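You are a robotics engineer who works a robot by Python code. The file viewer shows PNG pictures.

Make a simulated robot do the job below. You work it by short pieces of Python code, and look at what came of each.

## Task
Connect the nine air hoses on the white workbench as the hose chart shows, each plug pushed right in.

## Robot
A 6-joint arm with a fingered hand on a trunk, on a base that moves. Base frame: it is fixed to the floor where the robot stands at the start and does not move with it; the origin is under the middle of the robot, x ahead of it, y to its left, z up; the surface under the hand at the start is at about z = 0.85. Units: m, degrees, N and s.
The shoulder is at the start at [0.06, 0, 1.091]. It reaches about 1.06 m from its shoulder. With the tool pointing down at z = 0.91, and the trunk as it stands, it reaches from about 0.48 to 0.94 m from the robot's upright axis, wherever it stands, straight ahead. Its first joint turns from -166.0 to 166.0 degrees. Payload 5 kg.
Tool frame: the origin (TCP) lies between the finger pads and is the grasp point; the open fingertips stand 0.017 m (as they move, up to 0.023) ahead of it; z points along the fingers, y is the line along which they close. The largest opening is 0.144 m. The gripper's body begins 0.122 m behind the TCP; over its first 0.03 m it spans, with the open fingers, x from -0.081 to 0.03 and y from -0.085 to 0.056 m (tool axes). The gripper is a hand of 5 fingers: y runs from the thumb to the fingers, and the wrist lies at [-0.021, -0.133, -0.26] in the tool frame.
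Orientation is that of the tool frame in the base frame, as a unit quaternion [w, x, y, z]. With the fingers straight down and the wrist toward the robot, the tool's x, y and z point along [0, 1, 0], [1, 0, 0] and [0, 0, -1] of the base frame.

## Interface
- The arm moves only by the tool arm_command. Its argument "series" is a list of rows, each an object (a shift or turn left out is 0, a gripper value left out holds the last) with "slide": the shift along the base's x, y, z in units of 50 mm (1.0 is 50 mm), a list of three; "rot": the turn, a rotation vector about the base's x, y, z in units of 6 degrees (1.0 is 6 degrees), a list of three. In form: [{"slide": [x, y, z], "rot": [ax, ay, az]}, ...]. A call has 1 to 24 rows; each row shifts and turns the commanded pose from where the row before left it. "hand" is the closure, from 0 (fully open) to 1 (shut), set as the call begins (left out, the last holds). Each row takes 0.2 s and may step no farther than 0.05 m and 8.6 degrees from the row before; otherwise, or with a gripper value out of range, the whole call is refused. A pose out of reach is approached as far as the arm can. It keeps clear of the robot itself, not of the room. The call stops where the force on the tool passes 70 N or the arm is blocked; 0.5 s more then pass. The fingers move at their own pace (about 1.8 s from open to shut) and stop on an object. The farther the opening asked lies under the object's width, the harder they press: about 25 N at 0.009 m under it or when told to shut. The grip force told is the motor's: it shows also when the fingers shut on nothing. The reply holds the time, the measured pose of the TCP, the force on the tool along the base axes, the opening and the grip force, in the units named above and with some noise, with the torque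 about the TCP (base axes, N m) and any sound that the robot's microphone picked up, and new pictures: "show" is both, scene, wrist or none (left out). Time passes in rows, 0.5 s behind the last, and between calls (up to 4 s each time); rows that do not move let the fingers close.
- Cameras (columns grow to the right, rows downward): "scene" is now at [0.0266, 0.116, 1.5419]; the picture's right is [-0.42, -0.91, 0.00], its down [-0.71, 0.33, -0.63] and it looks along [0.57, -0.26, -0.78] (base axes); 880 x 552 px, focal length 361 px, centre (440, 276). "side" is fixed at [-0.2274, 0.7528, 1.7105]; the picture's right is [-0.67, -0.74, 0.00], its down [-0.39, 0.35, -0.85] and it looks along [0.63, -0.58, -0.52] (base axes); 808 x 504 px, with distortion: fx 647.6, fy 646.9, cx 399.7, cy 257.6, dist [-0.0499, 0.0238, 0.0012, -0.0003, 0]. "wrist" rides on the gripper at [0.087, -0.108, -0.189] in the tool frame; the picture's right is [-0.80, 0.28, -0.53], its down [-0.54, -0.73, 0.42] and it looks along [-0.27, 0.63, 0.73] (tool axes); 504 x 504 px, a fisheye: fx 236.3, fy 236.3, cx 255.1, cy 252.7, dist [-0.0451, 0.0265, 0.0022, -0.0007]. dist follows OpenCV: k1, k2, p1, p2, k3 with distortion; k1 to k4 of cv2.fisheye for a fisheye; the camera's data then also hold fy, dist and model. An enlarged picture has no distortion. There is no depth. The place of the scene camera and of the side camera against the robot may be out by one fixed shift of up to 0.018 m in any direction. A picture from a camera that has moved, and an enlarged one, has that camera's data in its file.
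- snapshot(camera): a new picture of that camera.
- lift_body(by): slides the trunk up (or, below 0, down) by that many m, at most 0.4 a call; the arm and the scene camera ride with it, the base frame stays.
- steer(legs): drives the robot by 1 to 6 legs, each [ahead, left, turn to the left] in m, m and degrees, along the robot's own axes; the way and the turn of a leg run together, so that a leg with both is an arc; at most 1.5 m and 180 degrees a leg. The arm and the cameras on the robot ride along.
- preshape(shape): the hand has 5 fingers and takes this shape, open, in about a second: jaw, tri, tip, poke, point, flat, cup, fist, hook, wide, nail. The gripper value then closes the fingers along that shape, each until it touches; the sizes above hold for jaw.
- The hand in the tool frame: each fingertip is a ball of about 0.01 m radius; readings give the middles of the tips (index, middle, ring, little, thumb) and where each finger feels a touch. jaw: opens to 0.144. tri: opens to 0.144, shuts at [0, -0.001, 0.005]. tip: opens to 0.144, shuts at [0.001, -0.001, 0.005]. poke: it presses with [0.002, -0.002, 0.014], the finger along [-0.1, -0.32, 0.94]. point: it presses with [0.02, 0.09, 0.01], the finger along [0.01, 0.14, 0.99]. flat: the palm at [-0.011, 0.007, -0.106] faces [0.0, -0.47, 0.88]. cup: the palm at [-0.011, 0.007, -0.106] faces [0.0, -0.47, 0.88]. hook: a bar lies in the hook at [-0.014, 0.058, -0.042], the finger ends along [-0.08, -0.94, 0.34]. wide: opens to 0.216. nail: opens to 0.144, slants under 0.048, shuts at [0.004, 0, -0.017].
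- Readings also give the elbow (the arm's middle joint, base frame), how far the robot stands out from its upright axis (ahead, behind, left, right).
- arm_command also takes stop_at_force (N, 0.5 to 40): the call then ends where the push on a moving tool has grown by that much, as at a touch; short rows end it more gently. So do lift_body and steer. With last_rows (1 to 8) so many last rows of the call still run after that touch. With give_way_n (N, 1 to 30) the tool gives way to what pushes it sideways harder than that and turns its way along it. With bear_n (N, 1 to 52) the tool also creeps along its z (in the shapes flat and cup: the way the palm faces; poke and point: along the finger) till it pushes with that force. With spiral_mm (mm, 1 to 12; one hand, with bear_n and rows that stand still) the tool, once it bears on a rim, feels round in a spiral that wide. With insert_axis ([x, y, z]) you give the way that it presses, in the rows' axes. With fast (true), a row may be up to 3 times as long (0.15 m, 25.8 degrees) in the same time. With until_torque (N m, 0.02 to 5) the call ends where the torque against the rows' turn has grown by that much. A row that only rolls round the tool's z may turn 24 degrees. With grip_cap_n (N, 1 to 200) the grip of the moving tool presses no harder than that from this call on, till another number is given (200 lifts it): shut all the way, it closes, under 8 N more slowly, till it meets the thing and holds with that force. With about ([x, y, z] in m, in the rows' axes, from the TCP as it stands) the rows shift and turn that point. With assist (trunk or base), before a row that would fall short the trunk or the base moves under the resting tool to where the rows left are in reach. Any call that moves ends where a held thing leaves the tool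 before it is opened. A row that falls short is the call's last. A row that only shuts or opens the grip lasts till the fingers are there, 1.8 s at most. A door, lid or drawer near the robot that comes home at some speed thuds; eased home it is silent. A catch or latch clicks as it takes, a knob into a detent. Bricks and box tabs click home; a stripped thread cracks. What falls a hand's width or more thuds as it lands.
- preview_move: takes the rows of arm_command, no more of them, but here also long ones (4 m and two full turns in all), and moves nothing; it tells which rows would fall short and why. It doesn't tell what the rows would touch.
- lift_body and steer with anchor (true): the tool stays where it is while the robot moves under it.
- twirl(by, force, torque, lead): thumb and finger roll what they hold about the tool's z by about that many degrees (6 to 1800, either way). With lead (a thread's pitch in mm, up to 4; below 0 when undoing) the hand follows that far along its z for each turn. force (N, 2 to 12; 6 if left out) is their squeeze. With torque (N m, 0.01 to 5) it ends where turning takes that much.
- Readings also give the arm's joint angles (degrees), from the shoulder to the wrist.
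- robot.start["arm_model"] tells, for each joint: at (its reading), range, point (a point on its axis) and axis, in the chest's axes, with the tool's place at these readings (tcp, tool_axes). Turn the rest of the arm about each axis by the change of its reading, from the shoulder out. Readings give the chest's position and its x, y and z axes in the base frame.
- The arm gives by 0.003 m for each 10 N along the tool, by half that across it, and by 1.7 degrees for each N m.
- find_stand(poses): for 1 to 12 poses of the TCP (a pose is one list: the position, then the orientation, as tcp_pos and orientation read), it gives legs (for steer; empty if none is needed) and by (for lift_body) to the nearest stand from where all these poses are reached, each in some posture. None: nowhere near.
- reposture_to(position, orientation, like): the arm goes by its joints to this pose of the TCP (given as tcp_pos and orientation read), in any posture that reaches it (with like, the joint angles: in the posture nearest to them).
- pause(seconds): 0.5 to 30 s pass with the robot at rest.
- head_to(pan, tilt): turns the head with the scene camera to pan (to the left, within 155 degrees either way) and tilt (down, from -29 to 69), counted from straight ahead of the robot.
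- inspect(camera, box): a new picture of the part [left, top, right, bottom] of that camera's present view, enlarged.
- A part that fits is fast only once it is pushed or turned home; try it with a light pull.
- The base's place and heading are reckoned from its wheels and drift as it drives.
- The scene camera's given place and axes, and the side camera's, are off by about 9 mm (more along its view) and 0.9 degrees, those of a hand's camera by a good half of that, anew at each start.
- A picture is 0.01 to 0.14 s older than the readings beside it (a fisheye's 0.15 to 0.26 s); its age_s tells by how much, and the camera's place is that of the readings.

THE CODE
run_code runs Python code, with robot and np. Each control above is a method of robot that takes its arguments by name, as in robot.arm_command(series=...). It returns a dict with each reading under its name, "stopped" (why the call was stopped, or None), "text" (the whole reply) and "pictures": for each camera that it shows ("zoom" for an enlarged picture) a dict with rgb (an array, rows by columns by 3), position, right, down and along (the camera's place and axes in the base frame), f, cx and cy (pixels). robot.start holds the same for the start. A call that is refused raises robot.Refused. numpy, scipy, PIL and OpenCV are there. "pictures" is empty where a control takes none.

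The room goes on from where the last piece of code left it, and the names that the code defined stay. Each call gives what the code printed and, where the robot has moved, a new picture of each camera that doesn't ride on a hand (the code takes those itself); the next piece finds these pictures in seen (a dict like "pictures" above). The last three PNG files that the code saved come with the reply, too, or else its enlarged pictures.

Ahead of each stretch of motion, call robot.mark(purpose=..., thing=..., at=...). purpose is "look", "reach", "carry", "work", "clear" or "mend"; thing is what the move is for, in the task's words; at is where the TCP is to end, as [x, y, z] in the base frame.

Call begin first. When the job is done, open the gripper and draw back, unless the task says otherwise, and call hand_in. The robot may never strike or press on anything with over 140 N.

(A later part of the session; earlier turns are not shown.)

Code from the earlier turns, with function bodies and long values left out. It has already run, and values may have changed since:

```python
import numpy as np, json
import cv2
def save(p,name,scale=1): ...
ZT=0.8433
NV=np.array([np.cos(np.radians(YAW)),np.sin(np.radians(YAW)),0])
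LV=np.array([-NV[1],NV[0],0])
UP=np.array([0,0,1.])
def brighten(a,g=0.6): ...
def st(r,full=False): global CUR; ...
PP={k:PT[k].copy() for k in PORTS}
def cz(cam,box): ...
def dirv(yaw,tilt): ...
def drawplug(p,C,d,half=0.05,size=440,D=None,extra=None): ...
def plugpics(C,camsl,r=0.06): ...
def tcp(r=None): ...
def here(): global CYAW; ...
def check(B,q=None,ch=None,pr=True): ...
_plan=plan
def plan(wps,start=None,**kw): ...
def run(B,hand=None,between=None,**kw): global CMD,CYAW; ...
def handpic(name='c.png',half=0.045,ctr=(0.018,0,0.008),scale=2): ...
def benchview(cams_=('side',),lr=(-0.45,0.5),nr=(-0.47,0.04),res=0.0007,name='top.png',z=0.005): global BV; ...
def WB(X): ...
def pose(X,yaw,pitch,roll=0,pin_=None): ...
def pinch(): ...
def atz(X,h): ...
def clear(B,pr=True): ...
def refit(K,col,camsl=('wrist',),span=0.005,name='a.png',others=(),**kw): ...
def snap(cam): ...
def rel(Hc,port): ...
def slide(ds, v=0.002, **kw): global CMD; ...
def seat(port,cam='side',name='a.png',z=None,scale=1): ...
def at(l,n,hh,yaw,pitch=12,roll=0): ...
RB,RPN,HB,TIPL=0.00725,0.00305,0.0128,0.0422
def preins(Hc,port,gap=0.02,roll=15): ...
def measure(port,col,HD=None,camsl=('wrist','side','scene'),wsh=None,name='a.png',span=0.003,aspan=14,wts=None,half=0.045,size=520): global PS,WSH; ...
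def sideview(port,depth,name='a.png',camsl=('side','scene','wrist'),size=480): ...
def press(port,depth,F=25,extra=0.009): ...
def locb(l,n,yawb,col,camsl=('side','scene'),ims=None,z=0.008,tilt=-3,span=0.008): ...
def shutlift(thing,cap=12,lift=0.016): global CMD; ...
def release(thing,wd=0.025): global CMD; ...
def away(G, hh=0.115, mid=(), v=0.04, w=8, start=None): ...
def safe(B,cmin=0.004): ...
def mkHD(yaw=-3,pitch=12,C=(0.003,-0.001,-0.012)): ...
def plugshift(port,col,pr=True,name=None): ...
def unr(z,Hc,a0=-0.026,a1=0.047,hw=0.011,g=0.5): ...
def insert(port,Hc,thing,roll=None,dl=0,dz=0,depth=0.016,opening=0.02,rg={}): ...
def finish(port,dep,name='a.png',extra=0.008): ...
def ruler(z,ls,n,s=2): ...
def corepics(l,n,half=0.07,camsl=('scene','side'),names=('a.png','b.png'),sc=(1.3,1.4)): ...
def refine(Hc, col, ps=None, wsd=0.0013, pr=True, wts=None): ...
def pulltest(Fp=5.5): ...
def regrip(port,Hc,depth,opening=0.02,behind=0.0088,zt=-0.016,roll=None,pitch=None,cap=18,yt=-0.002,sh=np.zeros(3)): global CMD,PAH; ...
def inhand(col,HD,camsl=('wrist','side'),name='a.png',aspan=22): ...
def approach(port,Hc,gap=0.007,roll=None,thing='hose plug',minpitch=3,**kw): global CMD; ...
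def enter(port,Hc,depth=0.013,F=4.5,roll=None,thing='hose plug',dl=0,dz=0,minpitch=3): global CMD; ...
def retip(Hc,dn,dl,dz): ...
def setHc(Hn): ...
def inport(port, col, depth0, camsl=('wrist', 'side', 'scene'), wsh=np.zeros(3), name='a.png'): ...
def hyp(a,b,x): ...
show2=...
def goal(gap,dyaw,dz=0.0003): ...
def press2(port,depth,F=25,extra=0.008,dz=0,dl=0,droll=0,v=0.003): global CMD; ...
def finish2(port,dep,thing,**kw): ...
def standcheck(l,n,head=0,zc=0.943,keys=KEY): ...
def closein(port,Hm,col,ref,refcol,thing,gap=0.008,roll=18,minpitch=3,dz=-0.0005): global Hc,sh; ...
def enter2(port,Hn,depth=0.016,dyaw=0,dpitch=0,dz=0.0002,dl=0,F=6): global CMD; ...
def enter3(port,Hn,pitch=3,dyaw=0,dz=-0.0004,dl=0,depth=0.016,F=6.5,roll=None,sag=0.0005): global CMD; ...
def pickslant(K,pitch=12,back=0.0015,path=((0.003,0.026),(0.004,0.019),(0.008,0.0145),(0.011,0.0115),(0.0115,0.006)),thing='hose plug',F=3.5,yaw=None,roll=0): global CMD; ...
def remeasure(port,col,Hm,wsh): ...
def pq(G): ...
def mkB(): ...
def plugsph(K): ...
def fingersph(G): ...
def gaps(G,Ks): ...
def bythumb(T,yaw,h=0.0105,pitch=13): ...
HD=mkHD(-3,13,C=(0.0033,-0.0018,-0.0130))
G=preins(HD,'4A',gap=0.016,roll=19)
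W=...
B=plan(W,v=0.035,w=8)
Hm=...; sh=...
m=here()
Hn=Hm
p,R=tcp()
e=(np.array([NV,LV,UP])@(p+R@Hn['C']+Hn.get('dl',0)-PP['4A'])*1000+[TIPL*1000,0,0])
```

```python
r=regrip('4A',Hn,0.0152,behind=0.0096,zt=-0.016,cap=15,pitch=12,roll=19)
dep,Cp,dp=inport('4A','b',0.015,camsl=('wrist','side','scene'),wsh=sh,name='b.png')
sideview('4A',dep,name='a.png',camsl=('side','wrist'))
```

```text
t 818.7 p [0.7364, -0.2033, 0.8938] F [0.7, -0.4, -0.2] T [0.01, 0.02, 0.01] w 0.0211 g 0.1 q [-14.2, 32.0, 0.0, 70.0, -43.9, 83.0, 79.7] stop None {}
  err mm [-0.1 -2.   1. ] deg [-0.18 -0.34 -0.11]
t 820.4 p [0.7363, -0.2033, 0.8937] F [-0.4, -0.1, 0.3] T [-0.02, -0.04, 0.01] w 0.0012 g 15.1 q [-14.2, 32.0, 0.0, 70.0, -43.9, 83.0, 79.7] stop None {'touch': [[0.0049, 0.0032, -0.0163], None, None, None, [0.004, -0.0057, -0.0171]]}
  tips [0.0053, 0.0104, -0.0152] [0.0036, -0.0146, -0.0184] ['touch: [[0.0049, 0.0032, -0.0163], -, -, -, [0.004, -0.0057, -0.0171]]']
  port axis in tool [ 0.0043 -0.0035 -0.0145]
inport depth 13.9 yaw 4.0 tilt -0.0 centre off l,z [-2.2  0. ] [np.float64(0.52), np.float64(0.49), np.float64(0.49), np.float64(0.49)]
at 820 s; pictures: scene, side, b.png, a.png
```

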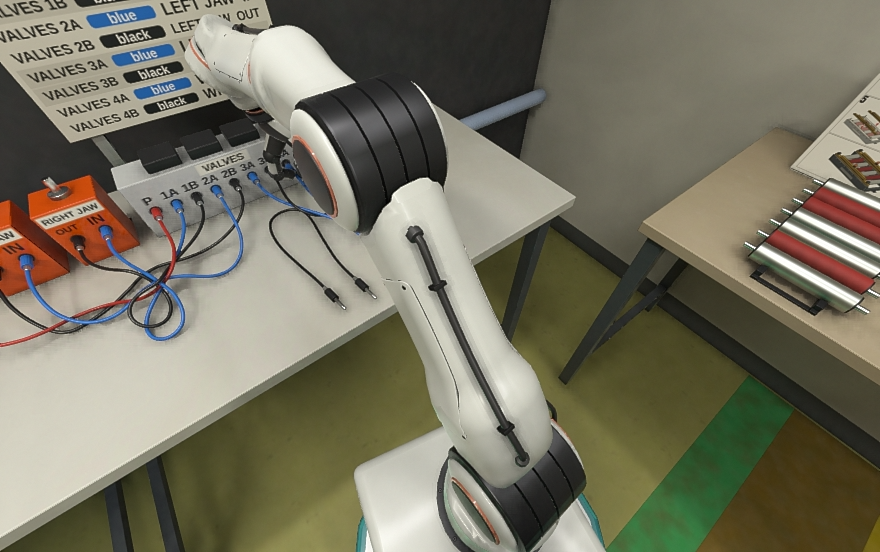

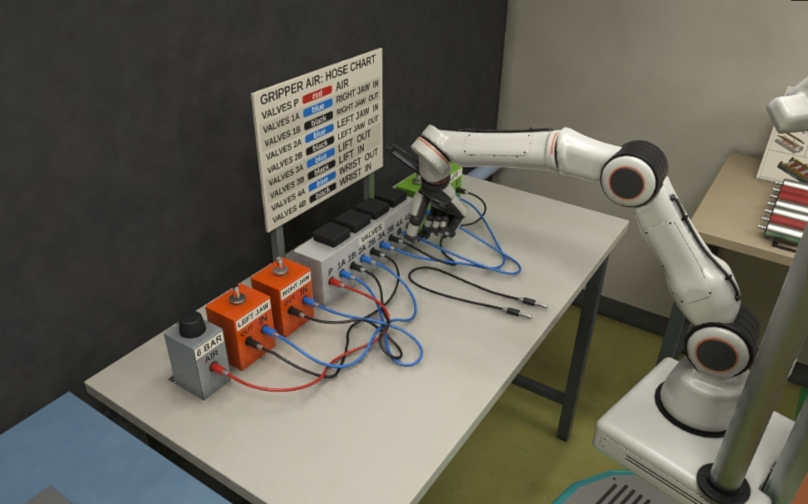

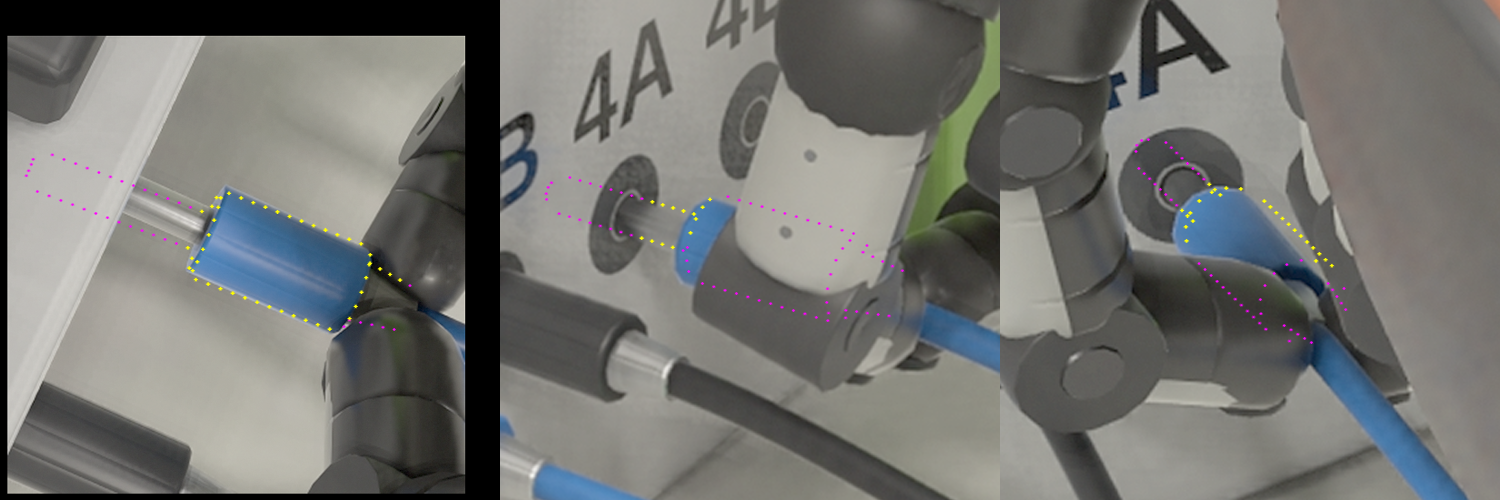

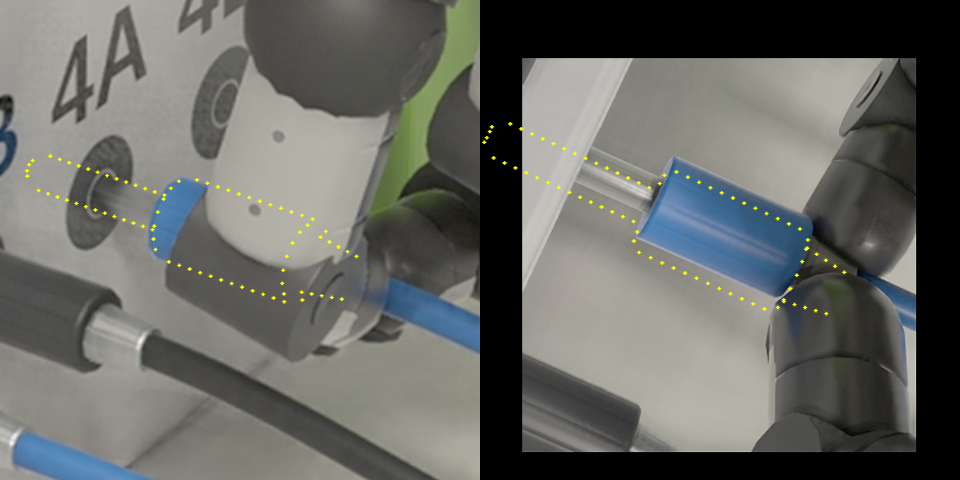

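```python
sn=finish2('4A',0.0135,'blue hose plug',dz=0.0003,dl=0.0012)
```

```text
t 822.4 p [0.7553, -0.1964, 0.8944] F [-19.4, -6.3, 0.8] T [0.07, -0.29, -0.2] w 0.0013 g 14.4 q [-14.2, 36.0, 0.0, 63.9, -44.7, 85.8, 78.2] stop None {'touch': [[0.0071, 0.0033, -0.0151], None, None, None, [0.0016, -0.0044, -0.0171]], 'heard': 'snap'}
  >> ['touch: [[0.0071, 0.0033, -0.0151], -, -, -, [0.0016, -0.0044, -0.0171]]', 'heard: snap']
  err mm [-4.   0.1  0.4] deg [-0.38  0.02 -0.21]
  moved n,l,z [20.1  2.3  0.7] F n,l,z [-20.3  -1.6   0.8]
snap True
t 823.4 p [0.7519, -0.1977, 0.8944] F [8.9, 1.6, 0.4] T [0.0, 0.1, 0.01] w 0.0007 g 14.6 q [-14.2, 34.5, 0.0, 66.1, -44.4, 84.7, 78.5] stop None {'touch': [[0.0054, 0.0024, -0.016], None, None, None, [0.0042, -0.0053, -0.0166]]}
  >> ['touch: [[0.0054, 0.0024, -0.016], -, -, -, [0.0042, -0.0053, -0.0166]]']
  err mm [7.9 1.4 0. ] deg [ 0.59 -0.01 -0.04]
  moved n,l,z [-3.6 -0.5  0. ] F n,l,z [ 9.  -0.5  0.4]
pull 9.0
at 823 s; pictures: scene, side, a.png
```

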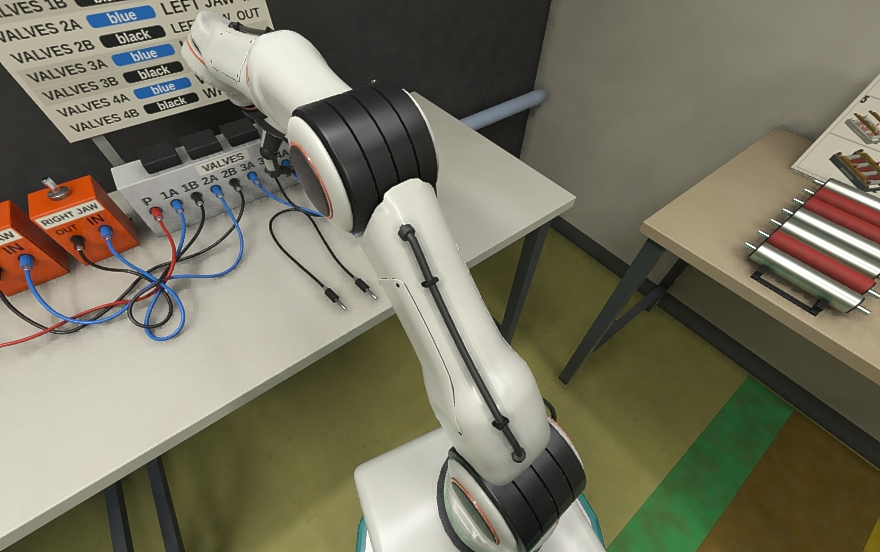

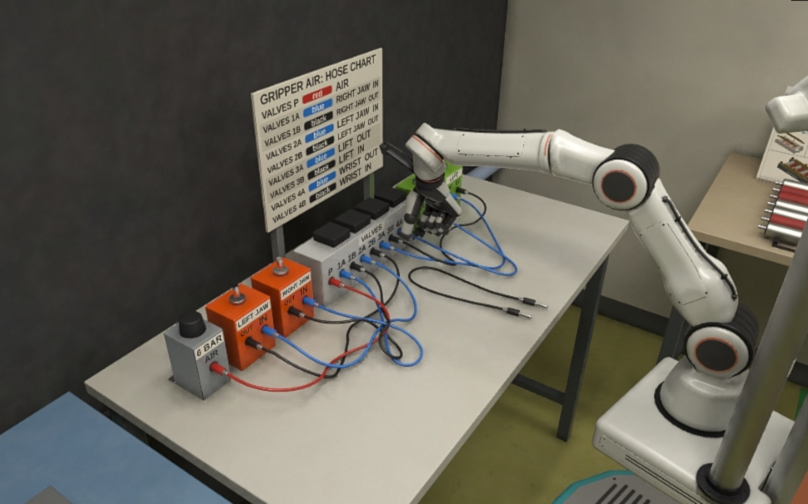

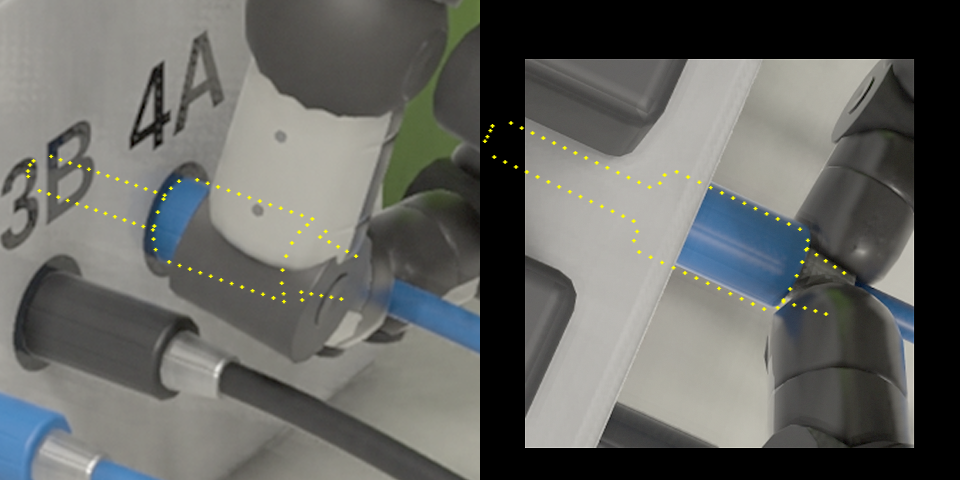

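```python
seat('4A',name='b.png',scale=0.6)
o=benchview(('side','scene'),(-0.70,0.05),(-0.48,0.04),0.0008,name=None)
save(np.vstack(o),'a.png')
ims=[]
KA=locb(-0.190,-0.350,186,'k',camsl=('side','scene'),ims=ims,z=0.0072,tilt=-1)
KB=locb(-0.2455,-0.363,186,'k',camsl=('side','scene'),ims=ims,z=0.0072,tilt=-1)
save(np.hstack(ims),'c.png')
```

```text
loc [ 0.428  -0.2013  0.8575] yaw 200.9 tilt 0.1 score 0.57 bench [-0.1901 -0.3499  0.0065]
loc [ 0.4282 -0.2573  0.8578] yaw 200.7 tilt 0.2 score 0.56 bench [-0.2446 -0.3628  0.0067]
at 823 s; pictures: b.png, a.png, c.png
```

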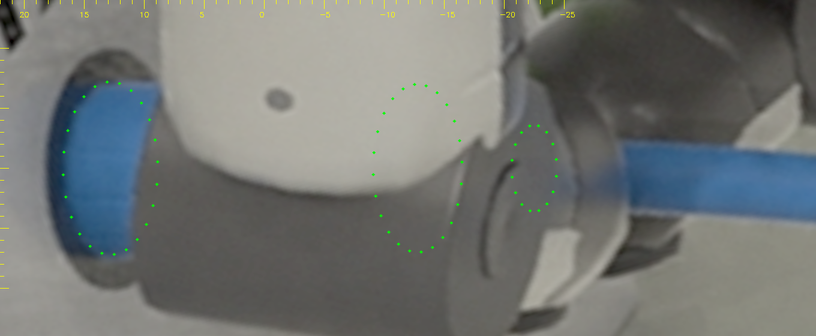

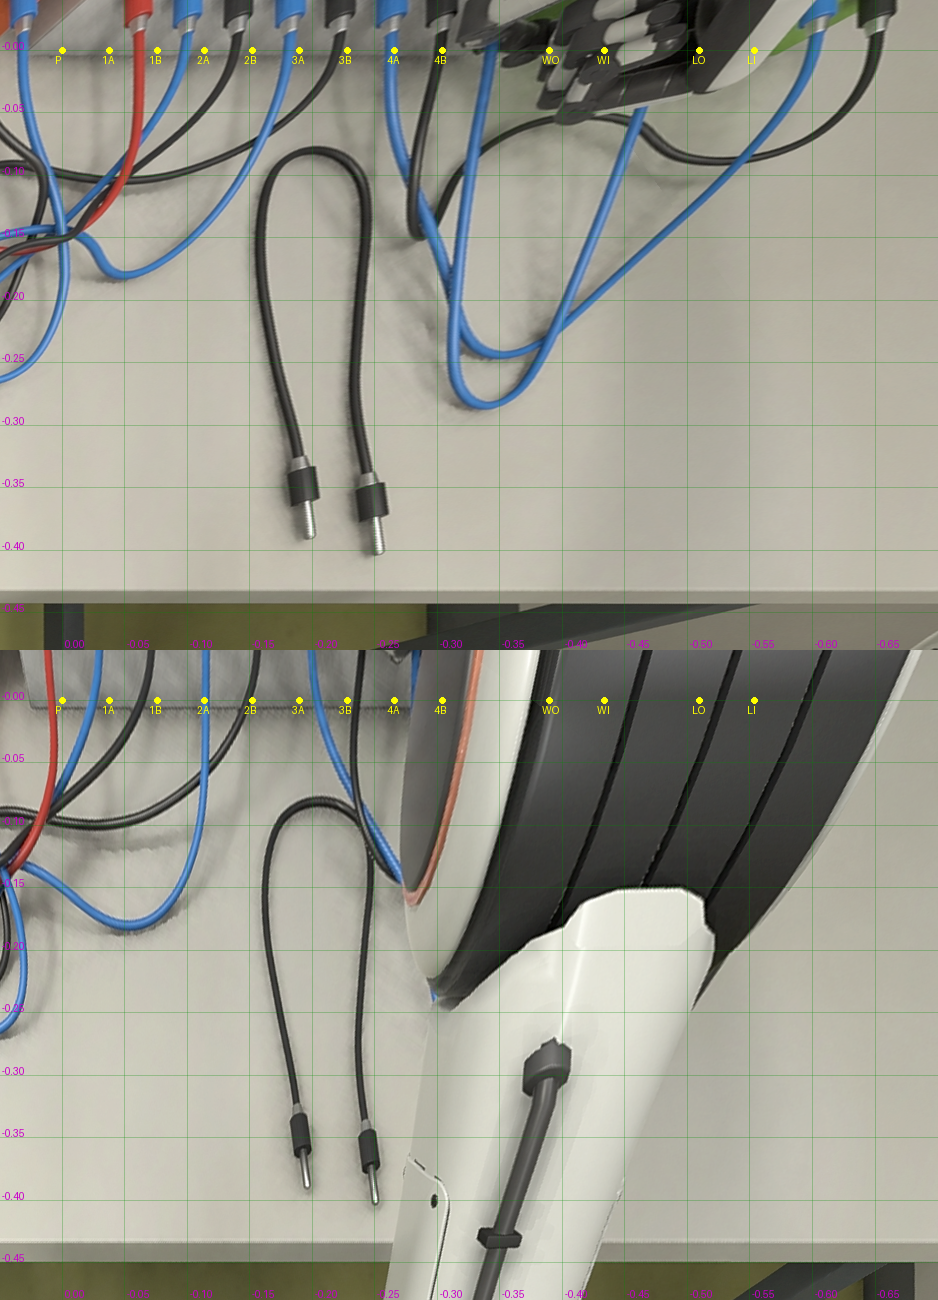

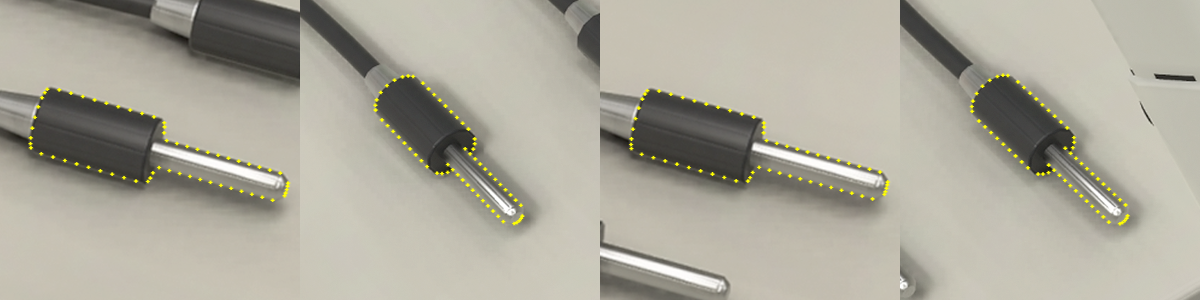

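```python
C,yw,tl=KA;lf=dirv(yw+90,0);X=C-0.002*dirv(yw,0)
print('B rel: along %.1f left %.1f'%((KB[0]-C)@dirv(yw,0)*1000,(KB[0]-C)@lf*1000))
ft_save=CUR['fingertips'];CUR['fingertips']=[[0.0043, 0.0225, -0.0163], [-0.013, -0.0069, -0.0667], [-0.0348, -0.0105, -0.0785], [-0.0507, -0.0117, -0.0886], [0.0031, -0.0237, -0.0173]]
for s,h,ro in [(2,0.026,8),(3.5,0.0168,8),(8,0.015,7),(13,0.0135,5),(16,0.012,2.5),(17,0.011,0.5),(17,0.009,0),(14,0.0105,0),(12,0.0105,0)]:
    G=pose(atz(X-s*0.001*lf,h),yw,13,ro);F=fingersph(G)
    print(s,h,ro,{k:float(v) for k,v in gaps(G,[KA,KB]).items()},'low th %.1f ix %.1f'%(min(a[2]-r-ZT for a,r in F['th'])*1000,min(a[2]-r-ZT for a,r in F['ix'])*1000))
CUR['fingertips']=ft_save
Gh=pose(atz(C-0.002*lf,0.042),yw,13,8)
B=away(Gh,hh=0.115,mid=[at(-0.25,-0.16,0.135,60,12,12),at(-0.215,-0.27,0.125,125,13,9)],v=0.04,w=8)
print(safe(B))
ok,Q=check(B,pr=False)
W=[at(-0.175,-0.35,0.03,200,13,0),at(-0.14,-0.31,0.10,178,13,0),at(-0.12,-0.24,0.21,138,13,0),at(-0.17,-0.19,0.31,103,13,0),at(-0.30,-0.17,0.33,68,13,3),at(-0.42,-0.16,0.27,40,13,8),at(-0.445,-0.125,0.16,20,13,14),preins(HD,'WI',gap=0.02,roll=19)]
B2=_plan(W,start=Gh,v=0.035,w=8)
ok,Q2=check(B2,q=Q[-1]);clear(B2)
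for b,q in zip(B2[::2],Q2[::2]): print(WB(b[:3]).round(3),b[3:].round(0),q.round(0))
```

```text
B rel: along 19.8 left 52.4
2 0.026 8 {'th0': 12.0, 'th1': 11.8, 'ix0': 12.5, 'ix1': 62.7} low th 18.0 ix 12.4
3.5 0.0168 8 {'th0': 4.7, 'th1': 3.1, 'ix0': 10.2, 'ix1': 62.8} low th 8.8 ix 3.2
8 0.015 7 {'th0': -0.2, 'th1': 1.9, 'ix0': 14.3, 'ix1': 67.2} low th 6.7 ix 1.8
13 0.0135 5 {'th0': -5.3, 'th1': 1.7, 'ix0': 19.2, 'ix1': 72.2} low th 4.4 ix 1.1
16 0.012 2.5 {'th0': -9.0, 'th1': 1.1, 'ix0': 22.2, 'ix1': 75.2} low th 1.9 ix 0.7
17 0.011 0.5 {'th0': -10.9, 'th1': 0.3, 'ix0': 23.2, 'ix1': 76.2} low th 0.1 ix 0.5
17 0.009 0 {'th0': -12.2, 'th1': -0.7, 'ix0': 23.0, 'ix1': 76.2} low th -2.1 ix -1.3
14 0.0105 0 {'th0': -9.0, 'th1': -2.7, 'ix0': 20.2, 'ix1': 73.2} low th -0.6 ix 0.2
12 0.0105 0 {'th0': -7.2, 'th1': -4.3, 'ix0': 18.2, 'ix1': 71.3} low th -0.6 ix 0.2
rows 26 end q [  -8.   11.    0.  104.   -5.  101. -136.] err 0.0000 margins [150.  80.  38. 119.  61.  36.] j6min 55 maxstep 12.0 wrist n max -0.106
  clearance to boxes [('thTip', 23), ('thenar', 23), ('thIP', 24)] to bench [('ixTip', 30), ('ixDIP', 33)]
PREVIEW: every row is in reach
True
rows 30 end q [  1.  33.   0.  68. -40.  78.  68.] err 0.0000 margins [154.  82.  42. 123.  63.  33.] j6min 72 maxstep 11.0 wrist n max -0.134
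  clearance to boxes [('thIP', 51), ('thenar', 51), ('thTip', 51)] to bench [('ixTip', 24), ('thTip', 27)]
[-0.19  -0.35   0.025] [201.  13.   8.] [  -8.   11.    0.  104.   -5.  101. -136.]
[-0.164 -0.344  0.021] [197.  13.   0.] [  -6.   13.    0.  105.    3.  101. -138.]
[-0.142 -0.316  0.073] [181.  13.   0.] [  -6.    9.    0.  103.   10.   96. -120.]
[-0.128 -0.288  0.118] [166.  13.   0.] [  -6.    5.    0.  101.   14.   89. -102.]
[-0.119 -0.26   0.16 ] [150.  13.   0.] [ -8.   2.   0.  99.  16.  81. -81.]
[-0.121 -0.233  0.204] [134.  13.   0.] [ -9.  -1.   0.  95.  13.  74. -60.]
[-0.141 -0.209  0.257] [119.  13.   0.] [-10.  -2.   0.  89.   4.  72. -40.]
[-0.17  -0.189  0.293] [103.  13.   0.] [-10.  -2.   0.  84.  -7.  72. -20.]
[-0.218 -0.177  0.306] [87. 13.  1.] [ -9.  -1.   0.  81. -17.  73.  -4.]
[-0.284 -0.171  0.313] [72. 13.  3.] [ -5.   1.   0.  77. -26.  77.   7.]
[-0.35  -0.168  0.302] [57. 13.  5.] [ -1.   4.   0.  75. -32.  80.  17.]
[-0.408 -0.165  0.267] [44. 13.  7.] [  3.   7.   0.  75. -36.  80.  27.]
[-0.431 -0.147  0.209] [30. 13. 11.] [  3.  13.   0.  76. -41.  81.  43.]
[-0.442 -0.126  0.145] [20. 13. 14.] [  3.  18.   0.  77. -41.  79.  56.]
[-0.44  -0.093  0.085] [13. 13. 17.] [  2.  26.   0.  73. -41.  78.  64.]
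[-0.431 -0.063  0.045] [10. 12. 19.] [  1.  33.   0.  68. -40.  78.  68.]
at 823 s; pictures: scene, side
```

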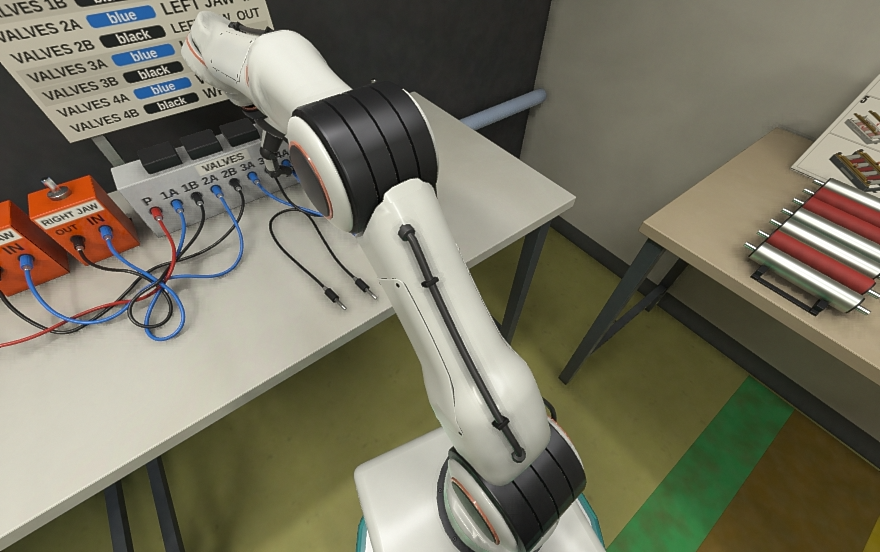

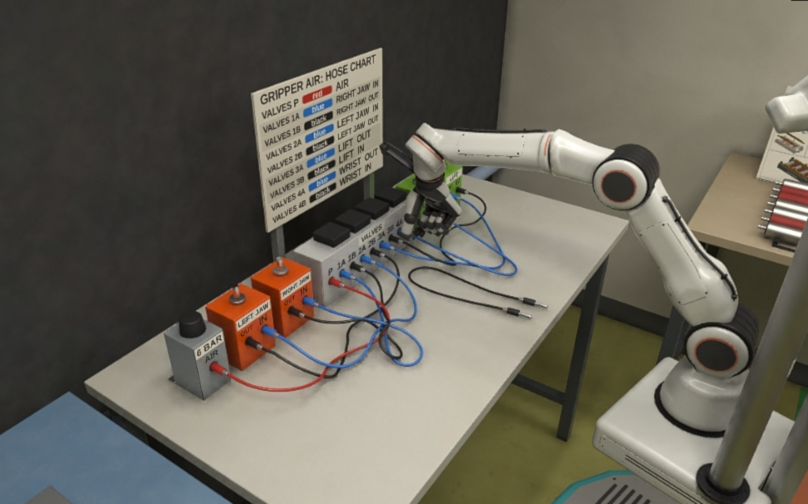

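```python
release('blue hose plug in 4A',0.025)
robot.mark(purpose='reach',thing='black hose plug for WRIST IN',at=Gh[:3].tolist())
B=away(Gh,hh=0.115,mid=[at(-0.25,-0.16,0.135,60,12,12),at(-0.215,-0.27,0.125,125,13,9)],v=0.04,w=8)
r=run(B)
seat('4A',name='b.png',scale=0.6)
K2=refit(KA,'k',camsl=('wrist',))
```

```text
t 826.0 p [0.7521, -0.1973, 0.8944] F [0.6, -0.2, 0.0] T [-0.04, 0.0, -0.01] w 0.0256 g 0.0 q [-14.3, 34.8, 0.0, 65.6, -44.5, 85.0, 78.4] stop None {}
  tips [0.0029, 0.0236, -0.0156] [0.0029, -0.0236, -0.0175] []
t 829.6 p [0.5291, -0.2104, 0.9638] F [-0.2, -1.0, 0.0] T [-0.02, 0.02, -0.01] w 0.0256 g 0.0 q [-2.3, -4.4, 0.0, 109.4, 5.3, 59.8, -33.6] stop None {}
t 832.7 p [0.4235, -0.2024, 0.8766] F [0.1, 0.5, 0.1] T [0.0, -0.01, 0.03] w 0.0256 g 0.0 q [-7.6, 11.3, 0.0, 104.2, -5.5, 101.2, -136.2] stop None {}
  err mm [-3.9 -1.6  0.4] deg [0.3  0.57 0.03]
refit [ 0.429  -0.2021  0.8575] 206.9 4.3 score 0.28 moved mm [ 1.  -0.8  0. ] bench [-0.1911 -0.3491  0.0065]
at 833 s; pictures: scene, side, b.png, a.png
```

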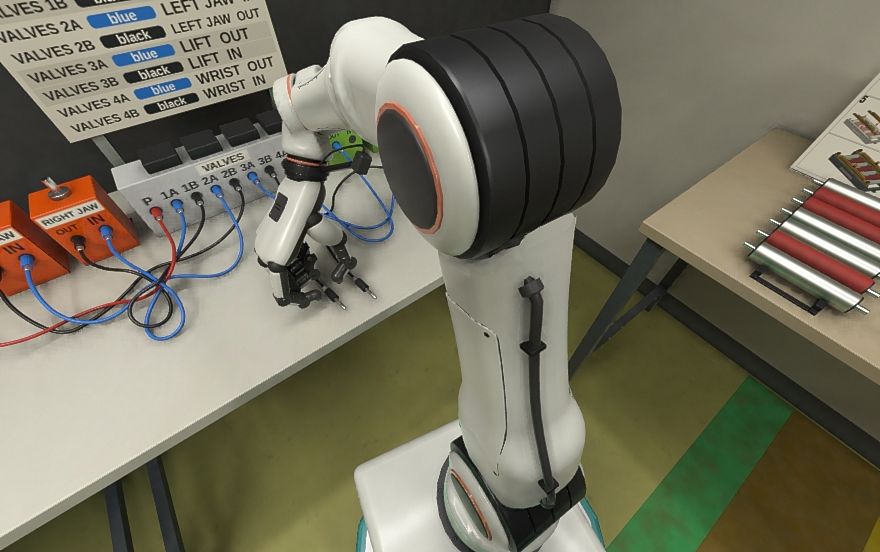

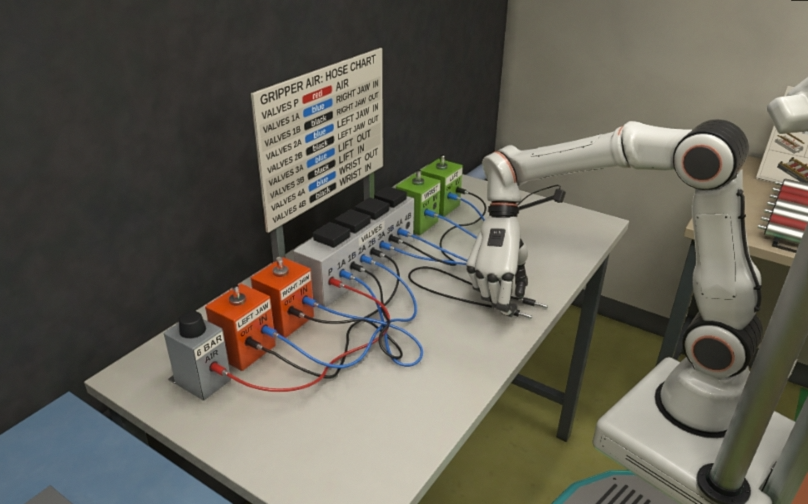

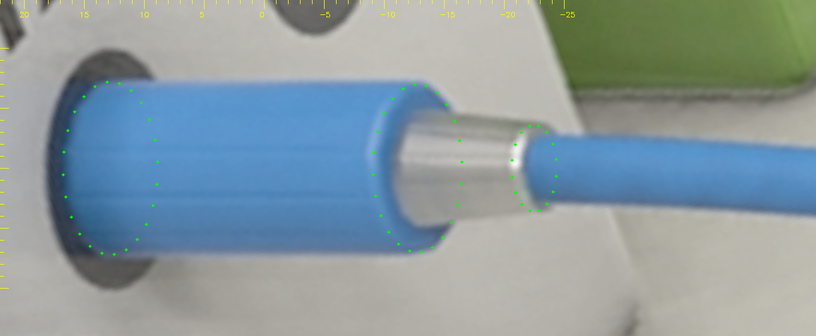

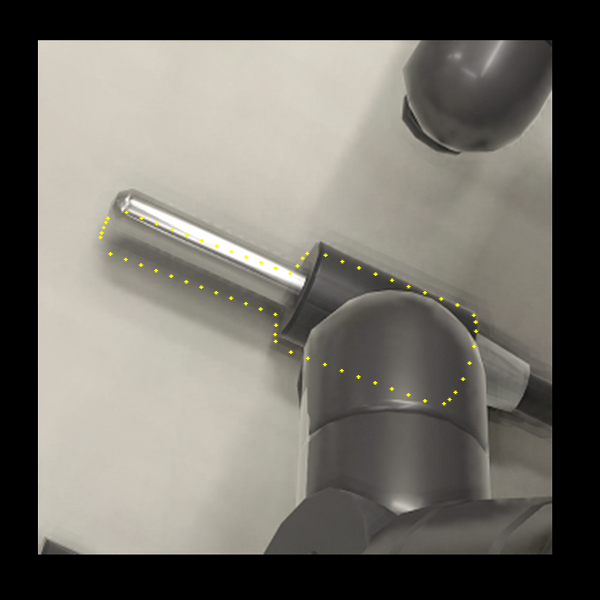

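```python
K0=(KA[0]-0.003*dirv(KA[1],0),KA[1],0)
K2=refit(K0,'k',camsl=('wrist',),span=0.002,yspan=2,tsd=1,name=None)
ps=plugpics(KA[0]+0.012*dirv(KA[1],0),('wrist',),0.05)
save(np.hstack([drawplug(ps[0],K[0],dirv(K[1],K[2]),0.045,550) for K in (KA,K0,K2)]),'a.png')
```

```text
refit [ 0.4288 -0.2016  0.8575] 201.2 0.2 score 0.41 moved mm [-1.9 -1.4  0. ] bench [-0.1906 -0.3491  0.0065]
at 833 s; pictures: a.png
```

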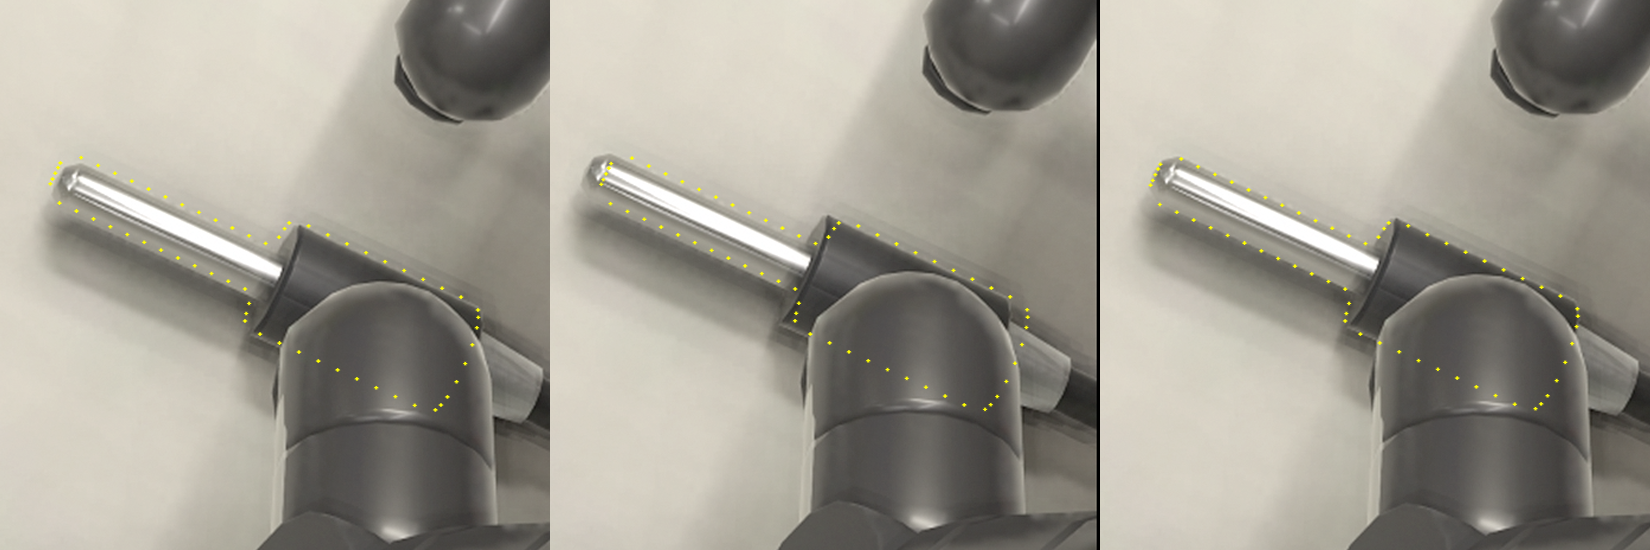

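```python
C,yw,tl=K2;lf=dirv(yw+90,0);X=C-0.0008*dirv(yw,0)
path=[(2,0.026,8),(3.5,0.0168,8),(8,0.015,7),(14,0.0135,5),(18,0.0122,2.5),(19,0.011,0.5),(19,0.006,0)]
m=here();ywh=m[3]+(yw-m[3]+180)%360-180
W=[pose(atz(X-s*0.001*lf,h),ywh,13,ro) for s,h,ro in path]
robot.mark(purpose='reach',thing='black hose plug for WRIST IN',at=W[-2][:3].tolist());CMD=None
B=plan(W,v=0.004,w=2.5,ease=False)
if safe(B):
    r=run(B,stop_at_force=3.5)
    p,R=tcp();hs=[round(float((p+R@f)[2]-ZT)*1000,1) for f in (CUR['fingertips'][0],CUR['fingertips'][4])];print('  tip heights',hs,'pinch along,left',round((pinch()-C)@dirv(yw,0)*1000,1),round((pinch()-C)@lf*1000,1),here())
    z=handpic(None,half=0.045,ctr=(0.012,0.005,-0.012));ps=[z]+plugpics(pinch()+0.005*dirv(yw,0),('side','scene'),0.04)
    save(np.hstack([cv2.resize(brighten(q['rgb'],0.75),(int(q['rgb'].shape[1]*400/q['rgb'].shape[0]),400)) for q in ps]),'a.png')
```

```text
rows 14 end q [  -6.   16.    0.  106.    2.   99. -143.] err 0.0000 margins [156.  95.  41. 158.  63.  29.] j6min 97 maxstep 2.0 wrist n max -0.255
  clearance to boxes [('wrist', 220), ('flange', 240), ('lit2', 258)] to bench [('thIP', -4), ('thTip', -4)]
PREVIEW: every row is in reach
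t 836.1 p [0.4229, -0.1815, 0.8434] F [0.5, 0.2, 2.0] T [0.0, -0.02, -0.01] w 0.026 g 0.1 q [-5.9, 15.1, 0.0, 106.2, 2.5, 98.9, -142.1] stop stopped in row 14: the force on the tool changed by as much as was asked; the commanded pose now lies on the row's line, as far along as the tool got {'touch': [[-0.0031, 0.016, -0.0068], None, None, None, None]}
  >> ['touch: [[-0.0031, 0.016, -0.0068], -, -, -, -]']
  tip heights [8.5, 10.0] pinch along,left -1.9 -19.9 [  0.4229  -0.1815   0.8434 200.8792  12.6181   0.0115]
at 836 s; pictures: scene, side, a.png
```

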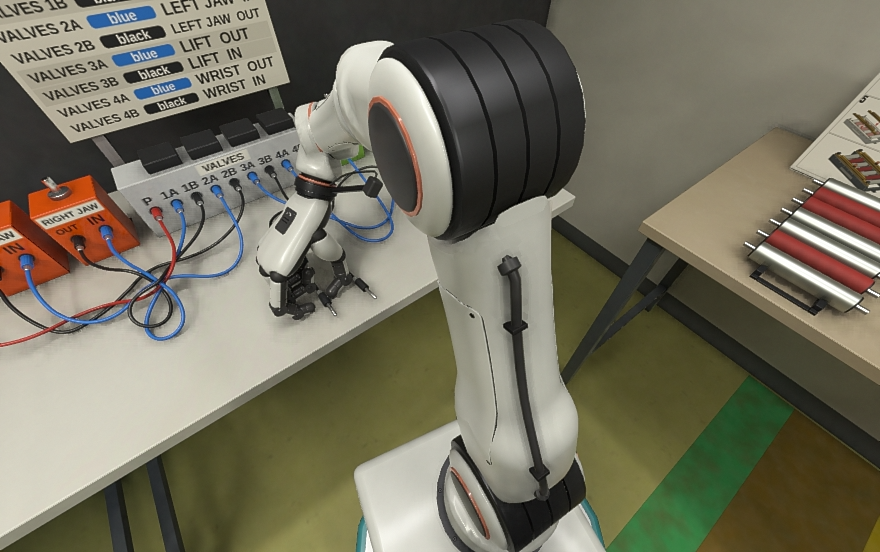

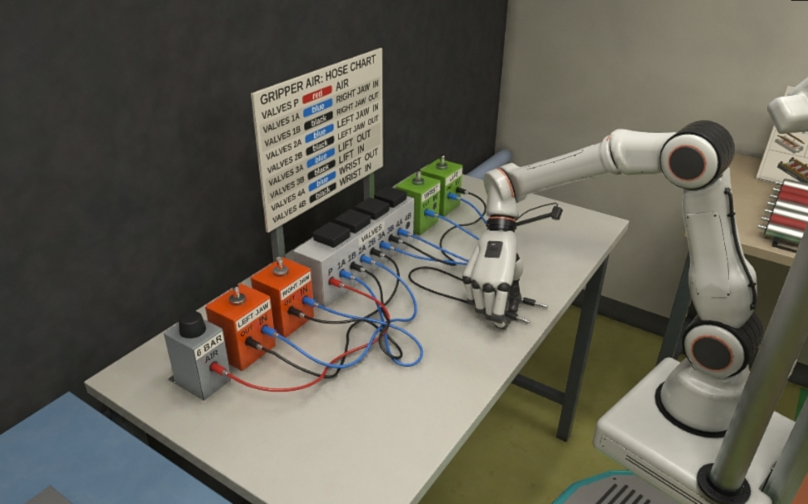

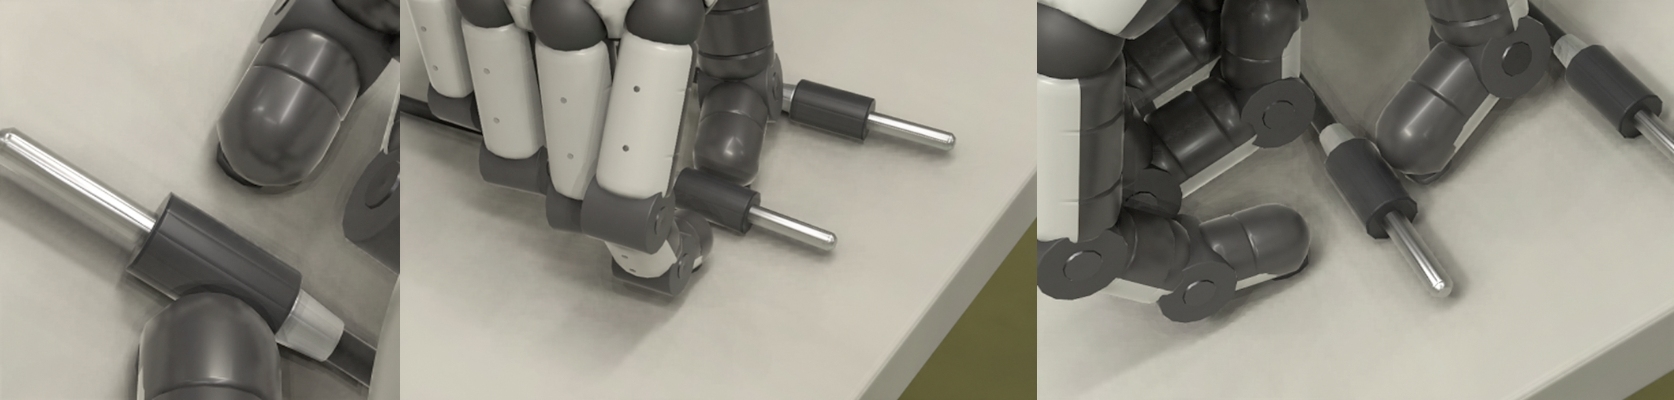

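```python
ok=shutlift('black hose plug for WRIST IN',cap=14,lift=0.018)
HD=mkHD(-1,12,C=(0.0045,-0.0018,-0.0128))
Hc=inhand('k',HD,camsl=('wrist','scene'))
print(WB(pinch()),here())
```

```text
t 838.4 p [0.4227, -0.1822, 0.8429] F [0.4, -0.9, 4.0] T [-0.04, 0.02, 0.01] w 0.0106 g 5.1 q [-5.9, 15.1, 0.0, 106.4, 2.6, 98.7, -142.1] stop None {'touch': [[0.0029, 0.0079, -0.0134], None, None, None, [0.0003, -0.0092, -0.0142]]}
  tips [0.0045, 0.014, -0.0159] [0.003, -0.0176, -0.0194] ['touch: [[0.0029, 0.0079, -0.0134], -, -, -, [0.0003, -0.0092, -0.0142]]']
t 839.8 p [0.4218, -0.182, 0.8581] F [1.0, -1.2, 0.3] T [-0.02, 0.01, -0.03] w 0.0091 g 13.6 q [-5.9, 14.0, 0.0, 105.4, 1.3, 101.1, -142.0] stop None {'touch': [[0.0049, 0.0065, -0.0156], None, None, None, [0.0026, -0.0081, -0.017]]}
  >> ['touch: [[0.0049, 0.0065, -0.0156], -, -, -, [0.0026, -0.0081, -0.017]]']
  err mm [-0.9  0.2 -2.8] deg [0. 0. 0.]
fit3 C [ 0.0046 -0.0015 -0.0138] yaw 2.7 pitch 11.8 scores [0.85, 0.6] alt []
[-0.1709 -0.3511  0.0239] [  0.4218  -0.182    0.8581 200.8792  12.6181   0.0115]
at 840 s; pictures: scene, side, a.png
```

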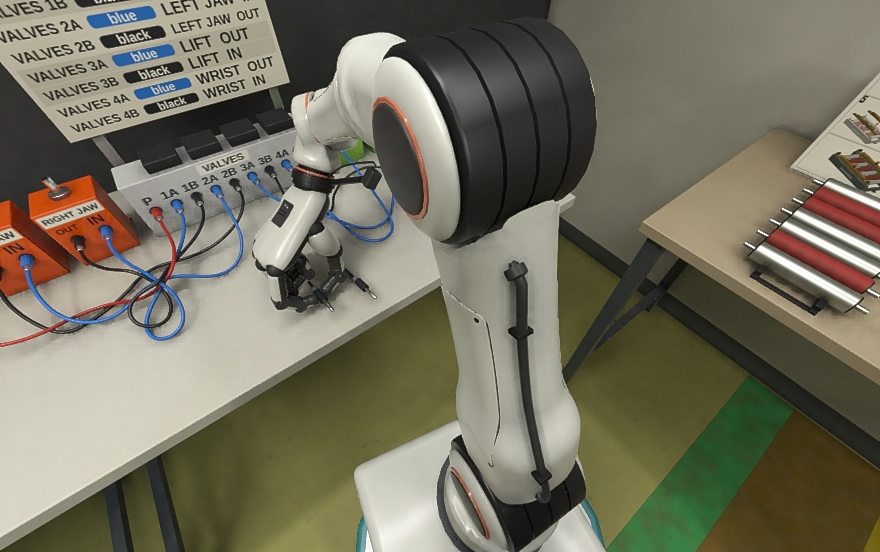

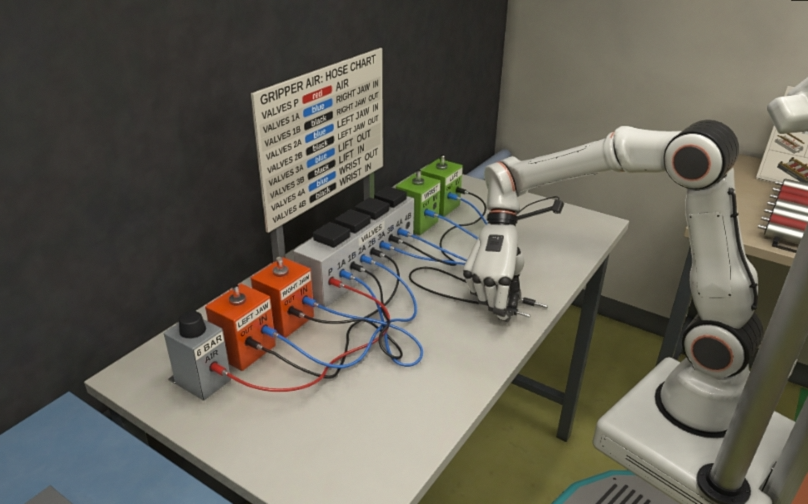

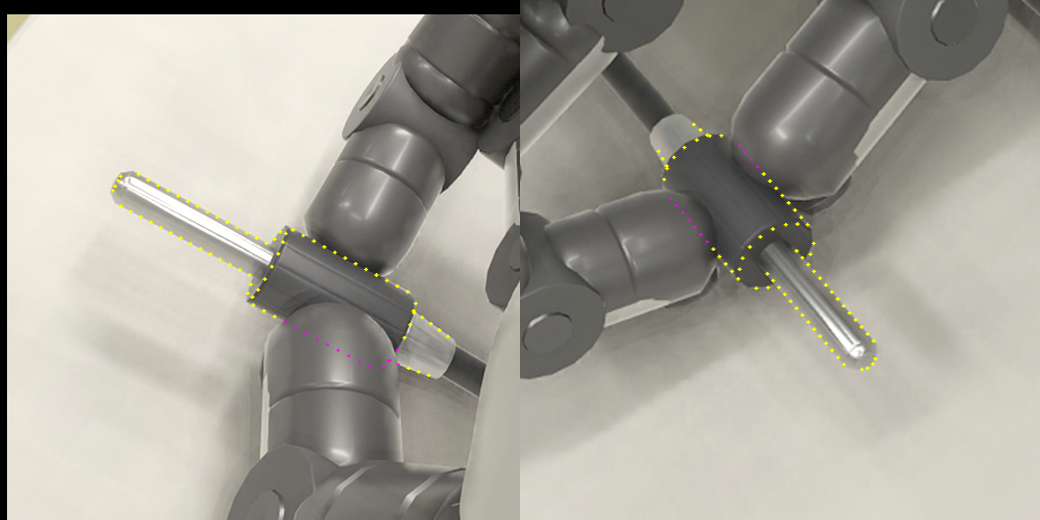

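```python
W=[at(-0.135,-0.335,0.075,184,13,0),at(-0.10,-0.28,0.165,152,13,0),at(-0.125,-0.215,0.27,118,13,0),at(-0.20,-0.19,0.32,92,13,1)]
B=plan(W,v=0.035,w=8)
if safe(B):
    robot.mark(purpose='carry',thing='black hose plug to WRIST IN',at=preins(HD,'WI',gap=0.02,roll=19)[:3].tolist())
    r=run(B,grip_cap_n=16)
    z1=cz('side',[370,130,630,340]);z2=cz('scene',[220,110,460,330])
    save(z1['rgb'],'a.png');save(z2['rgb'],'b.png')
    s3=snap('wrist');save(cv2.resize(s3['rgb'],(800,800)),'c.png')
```

```text
rows 15 end q [-10.  -2.   0.  83. -14.  73.  -9.] err 0.0000 margins [151.  81.  41. 147.  63.  30.] j6min 70 maxstep 11.0 wrist n max -0.257
  clearance to boxes [('lit', 198), ('ring', 209), ('ixDIP', 216)] to bench [('thIP', 15), ('thTip', 16)]
PREVIEW: every row is in reach
t 843.5 p [0.5879, -0.1735, 1.1523] F [0.3, 0.8, 0.3] T [0.06, 0.01, 0.04] w 0.0077 g 16.7 q [-9.8, -2.1, 0.0, 82.5, -14.2, 73.4, -8.7] stop None {'touch': [[0.0052, 0.0063, -0.0136], None, None, None, [0.0015, -0.009, -0.0156]]}
  >> ['touch: [[0.0052, 0.0063, -0.0136], -, -, -, [0.0015, -0.009, -0.0156]]']
  err mm [ 1.4 -0.4 -1.9] deg [0.1  0.19 0.23]
at 845 s; pictures: scene, side, a.png, b.png, c.png
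```

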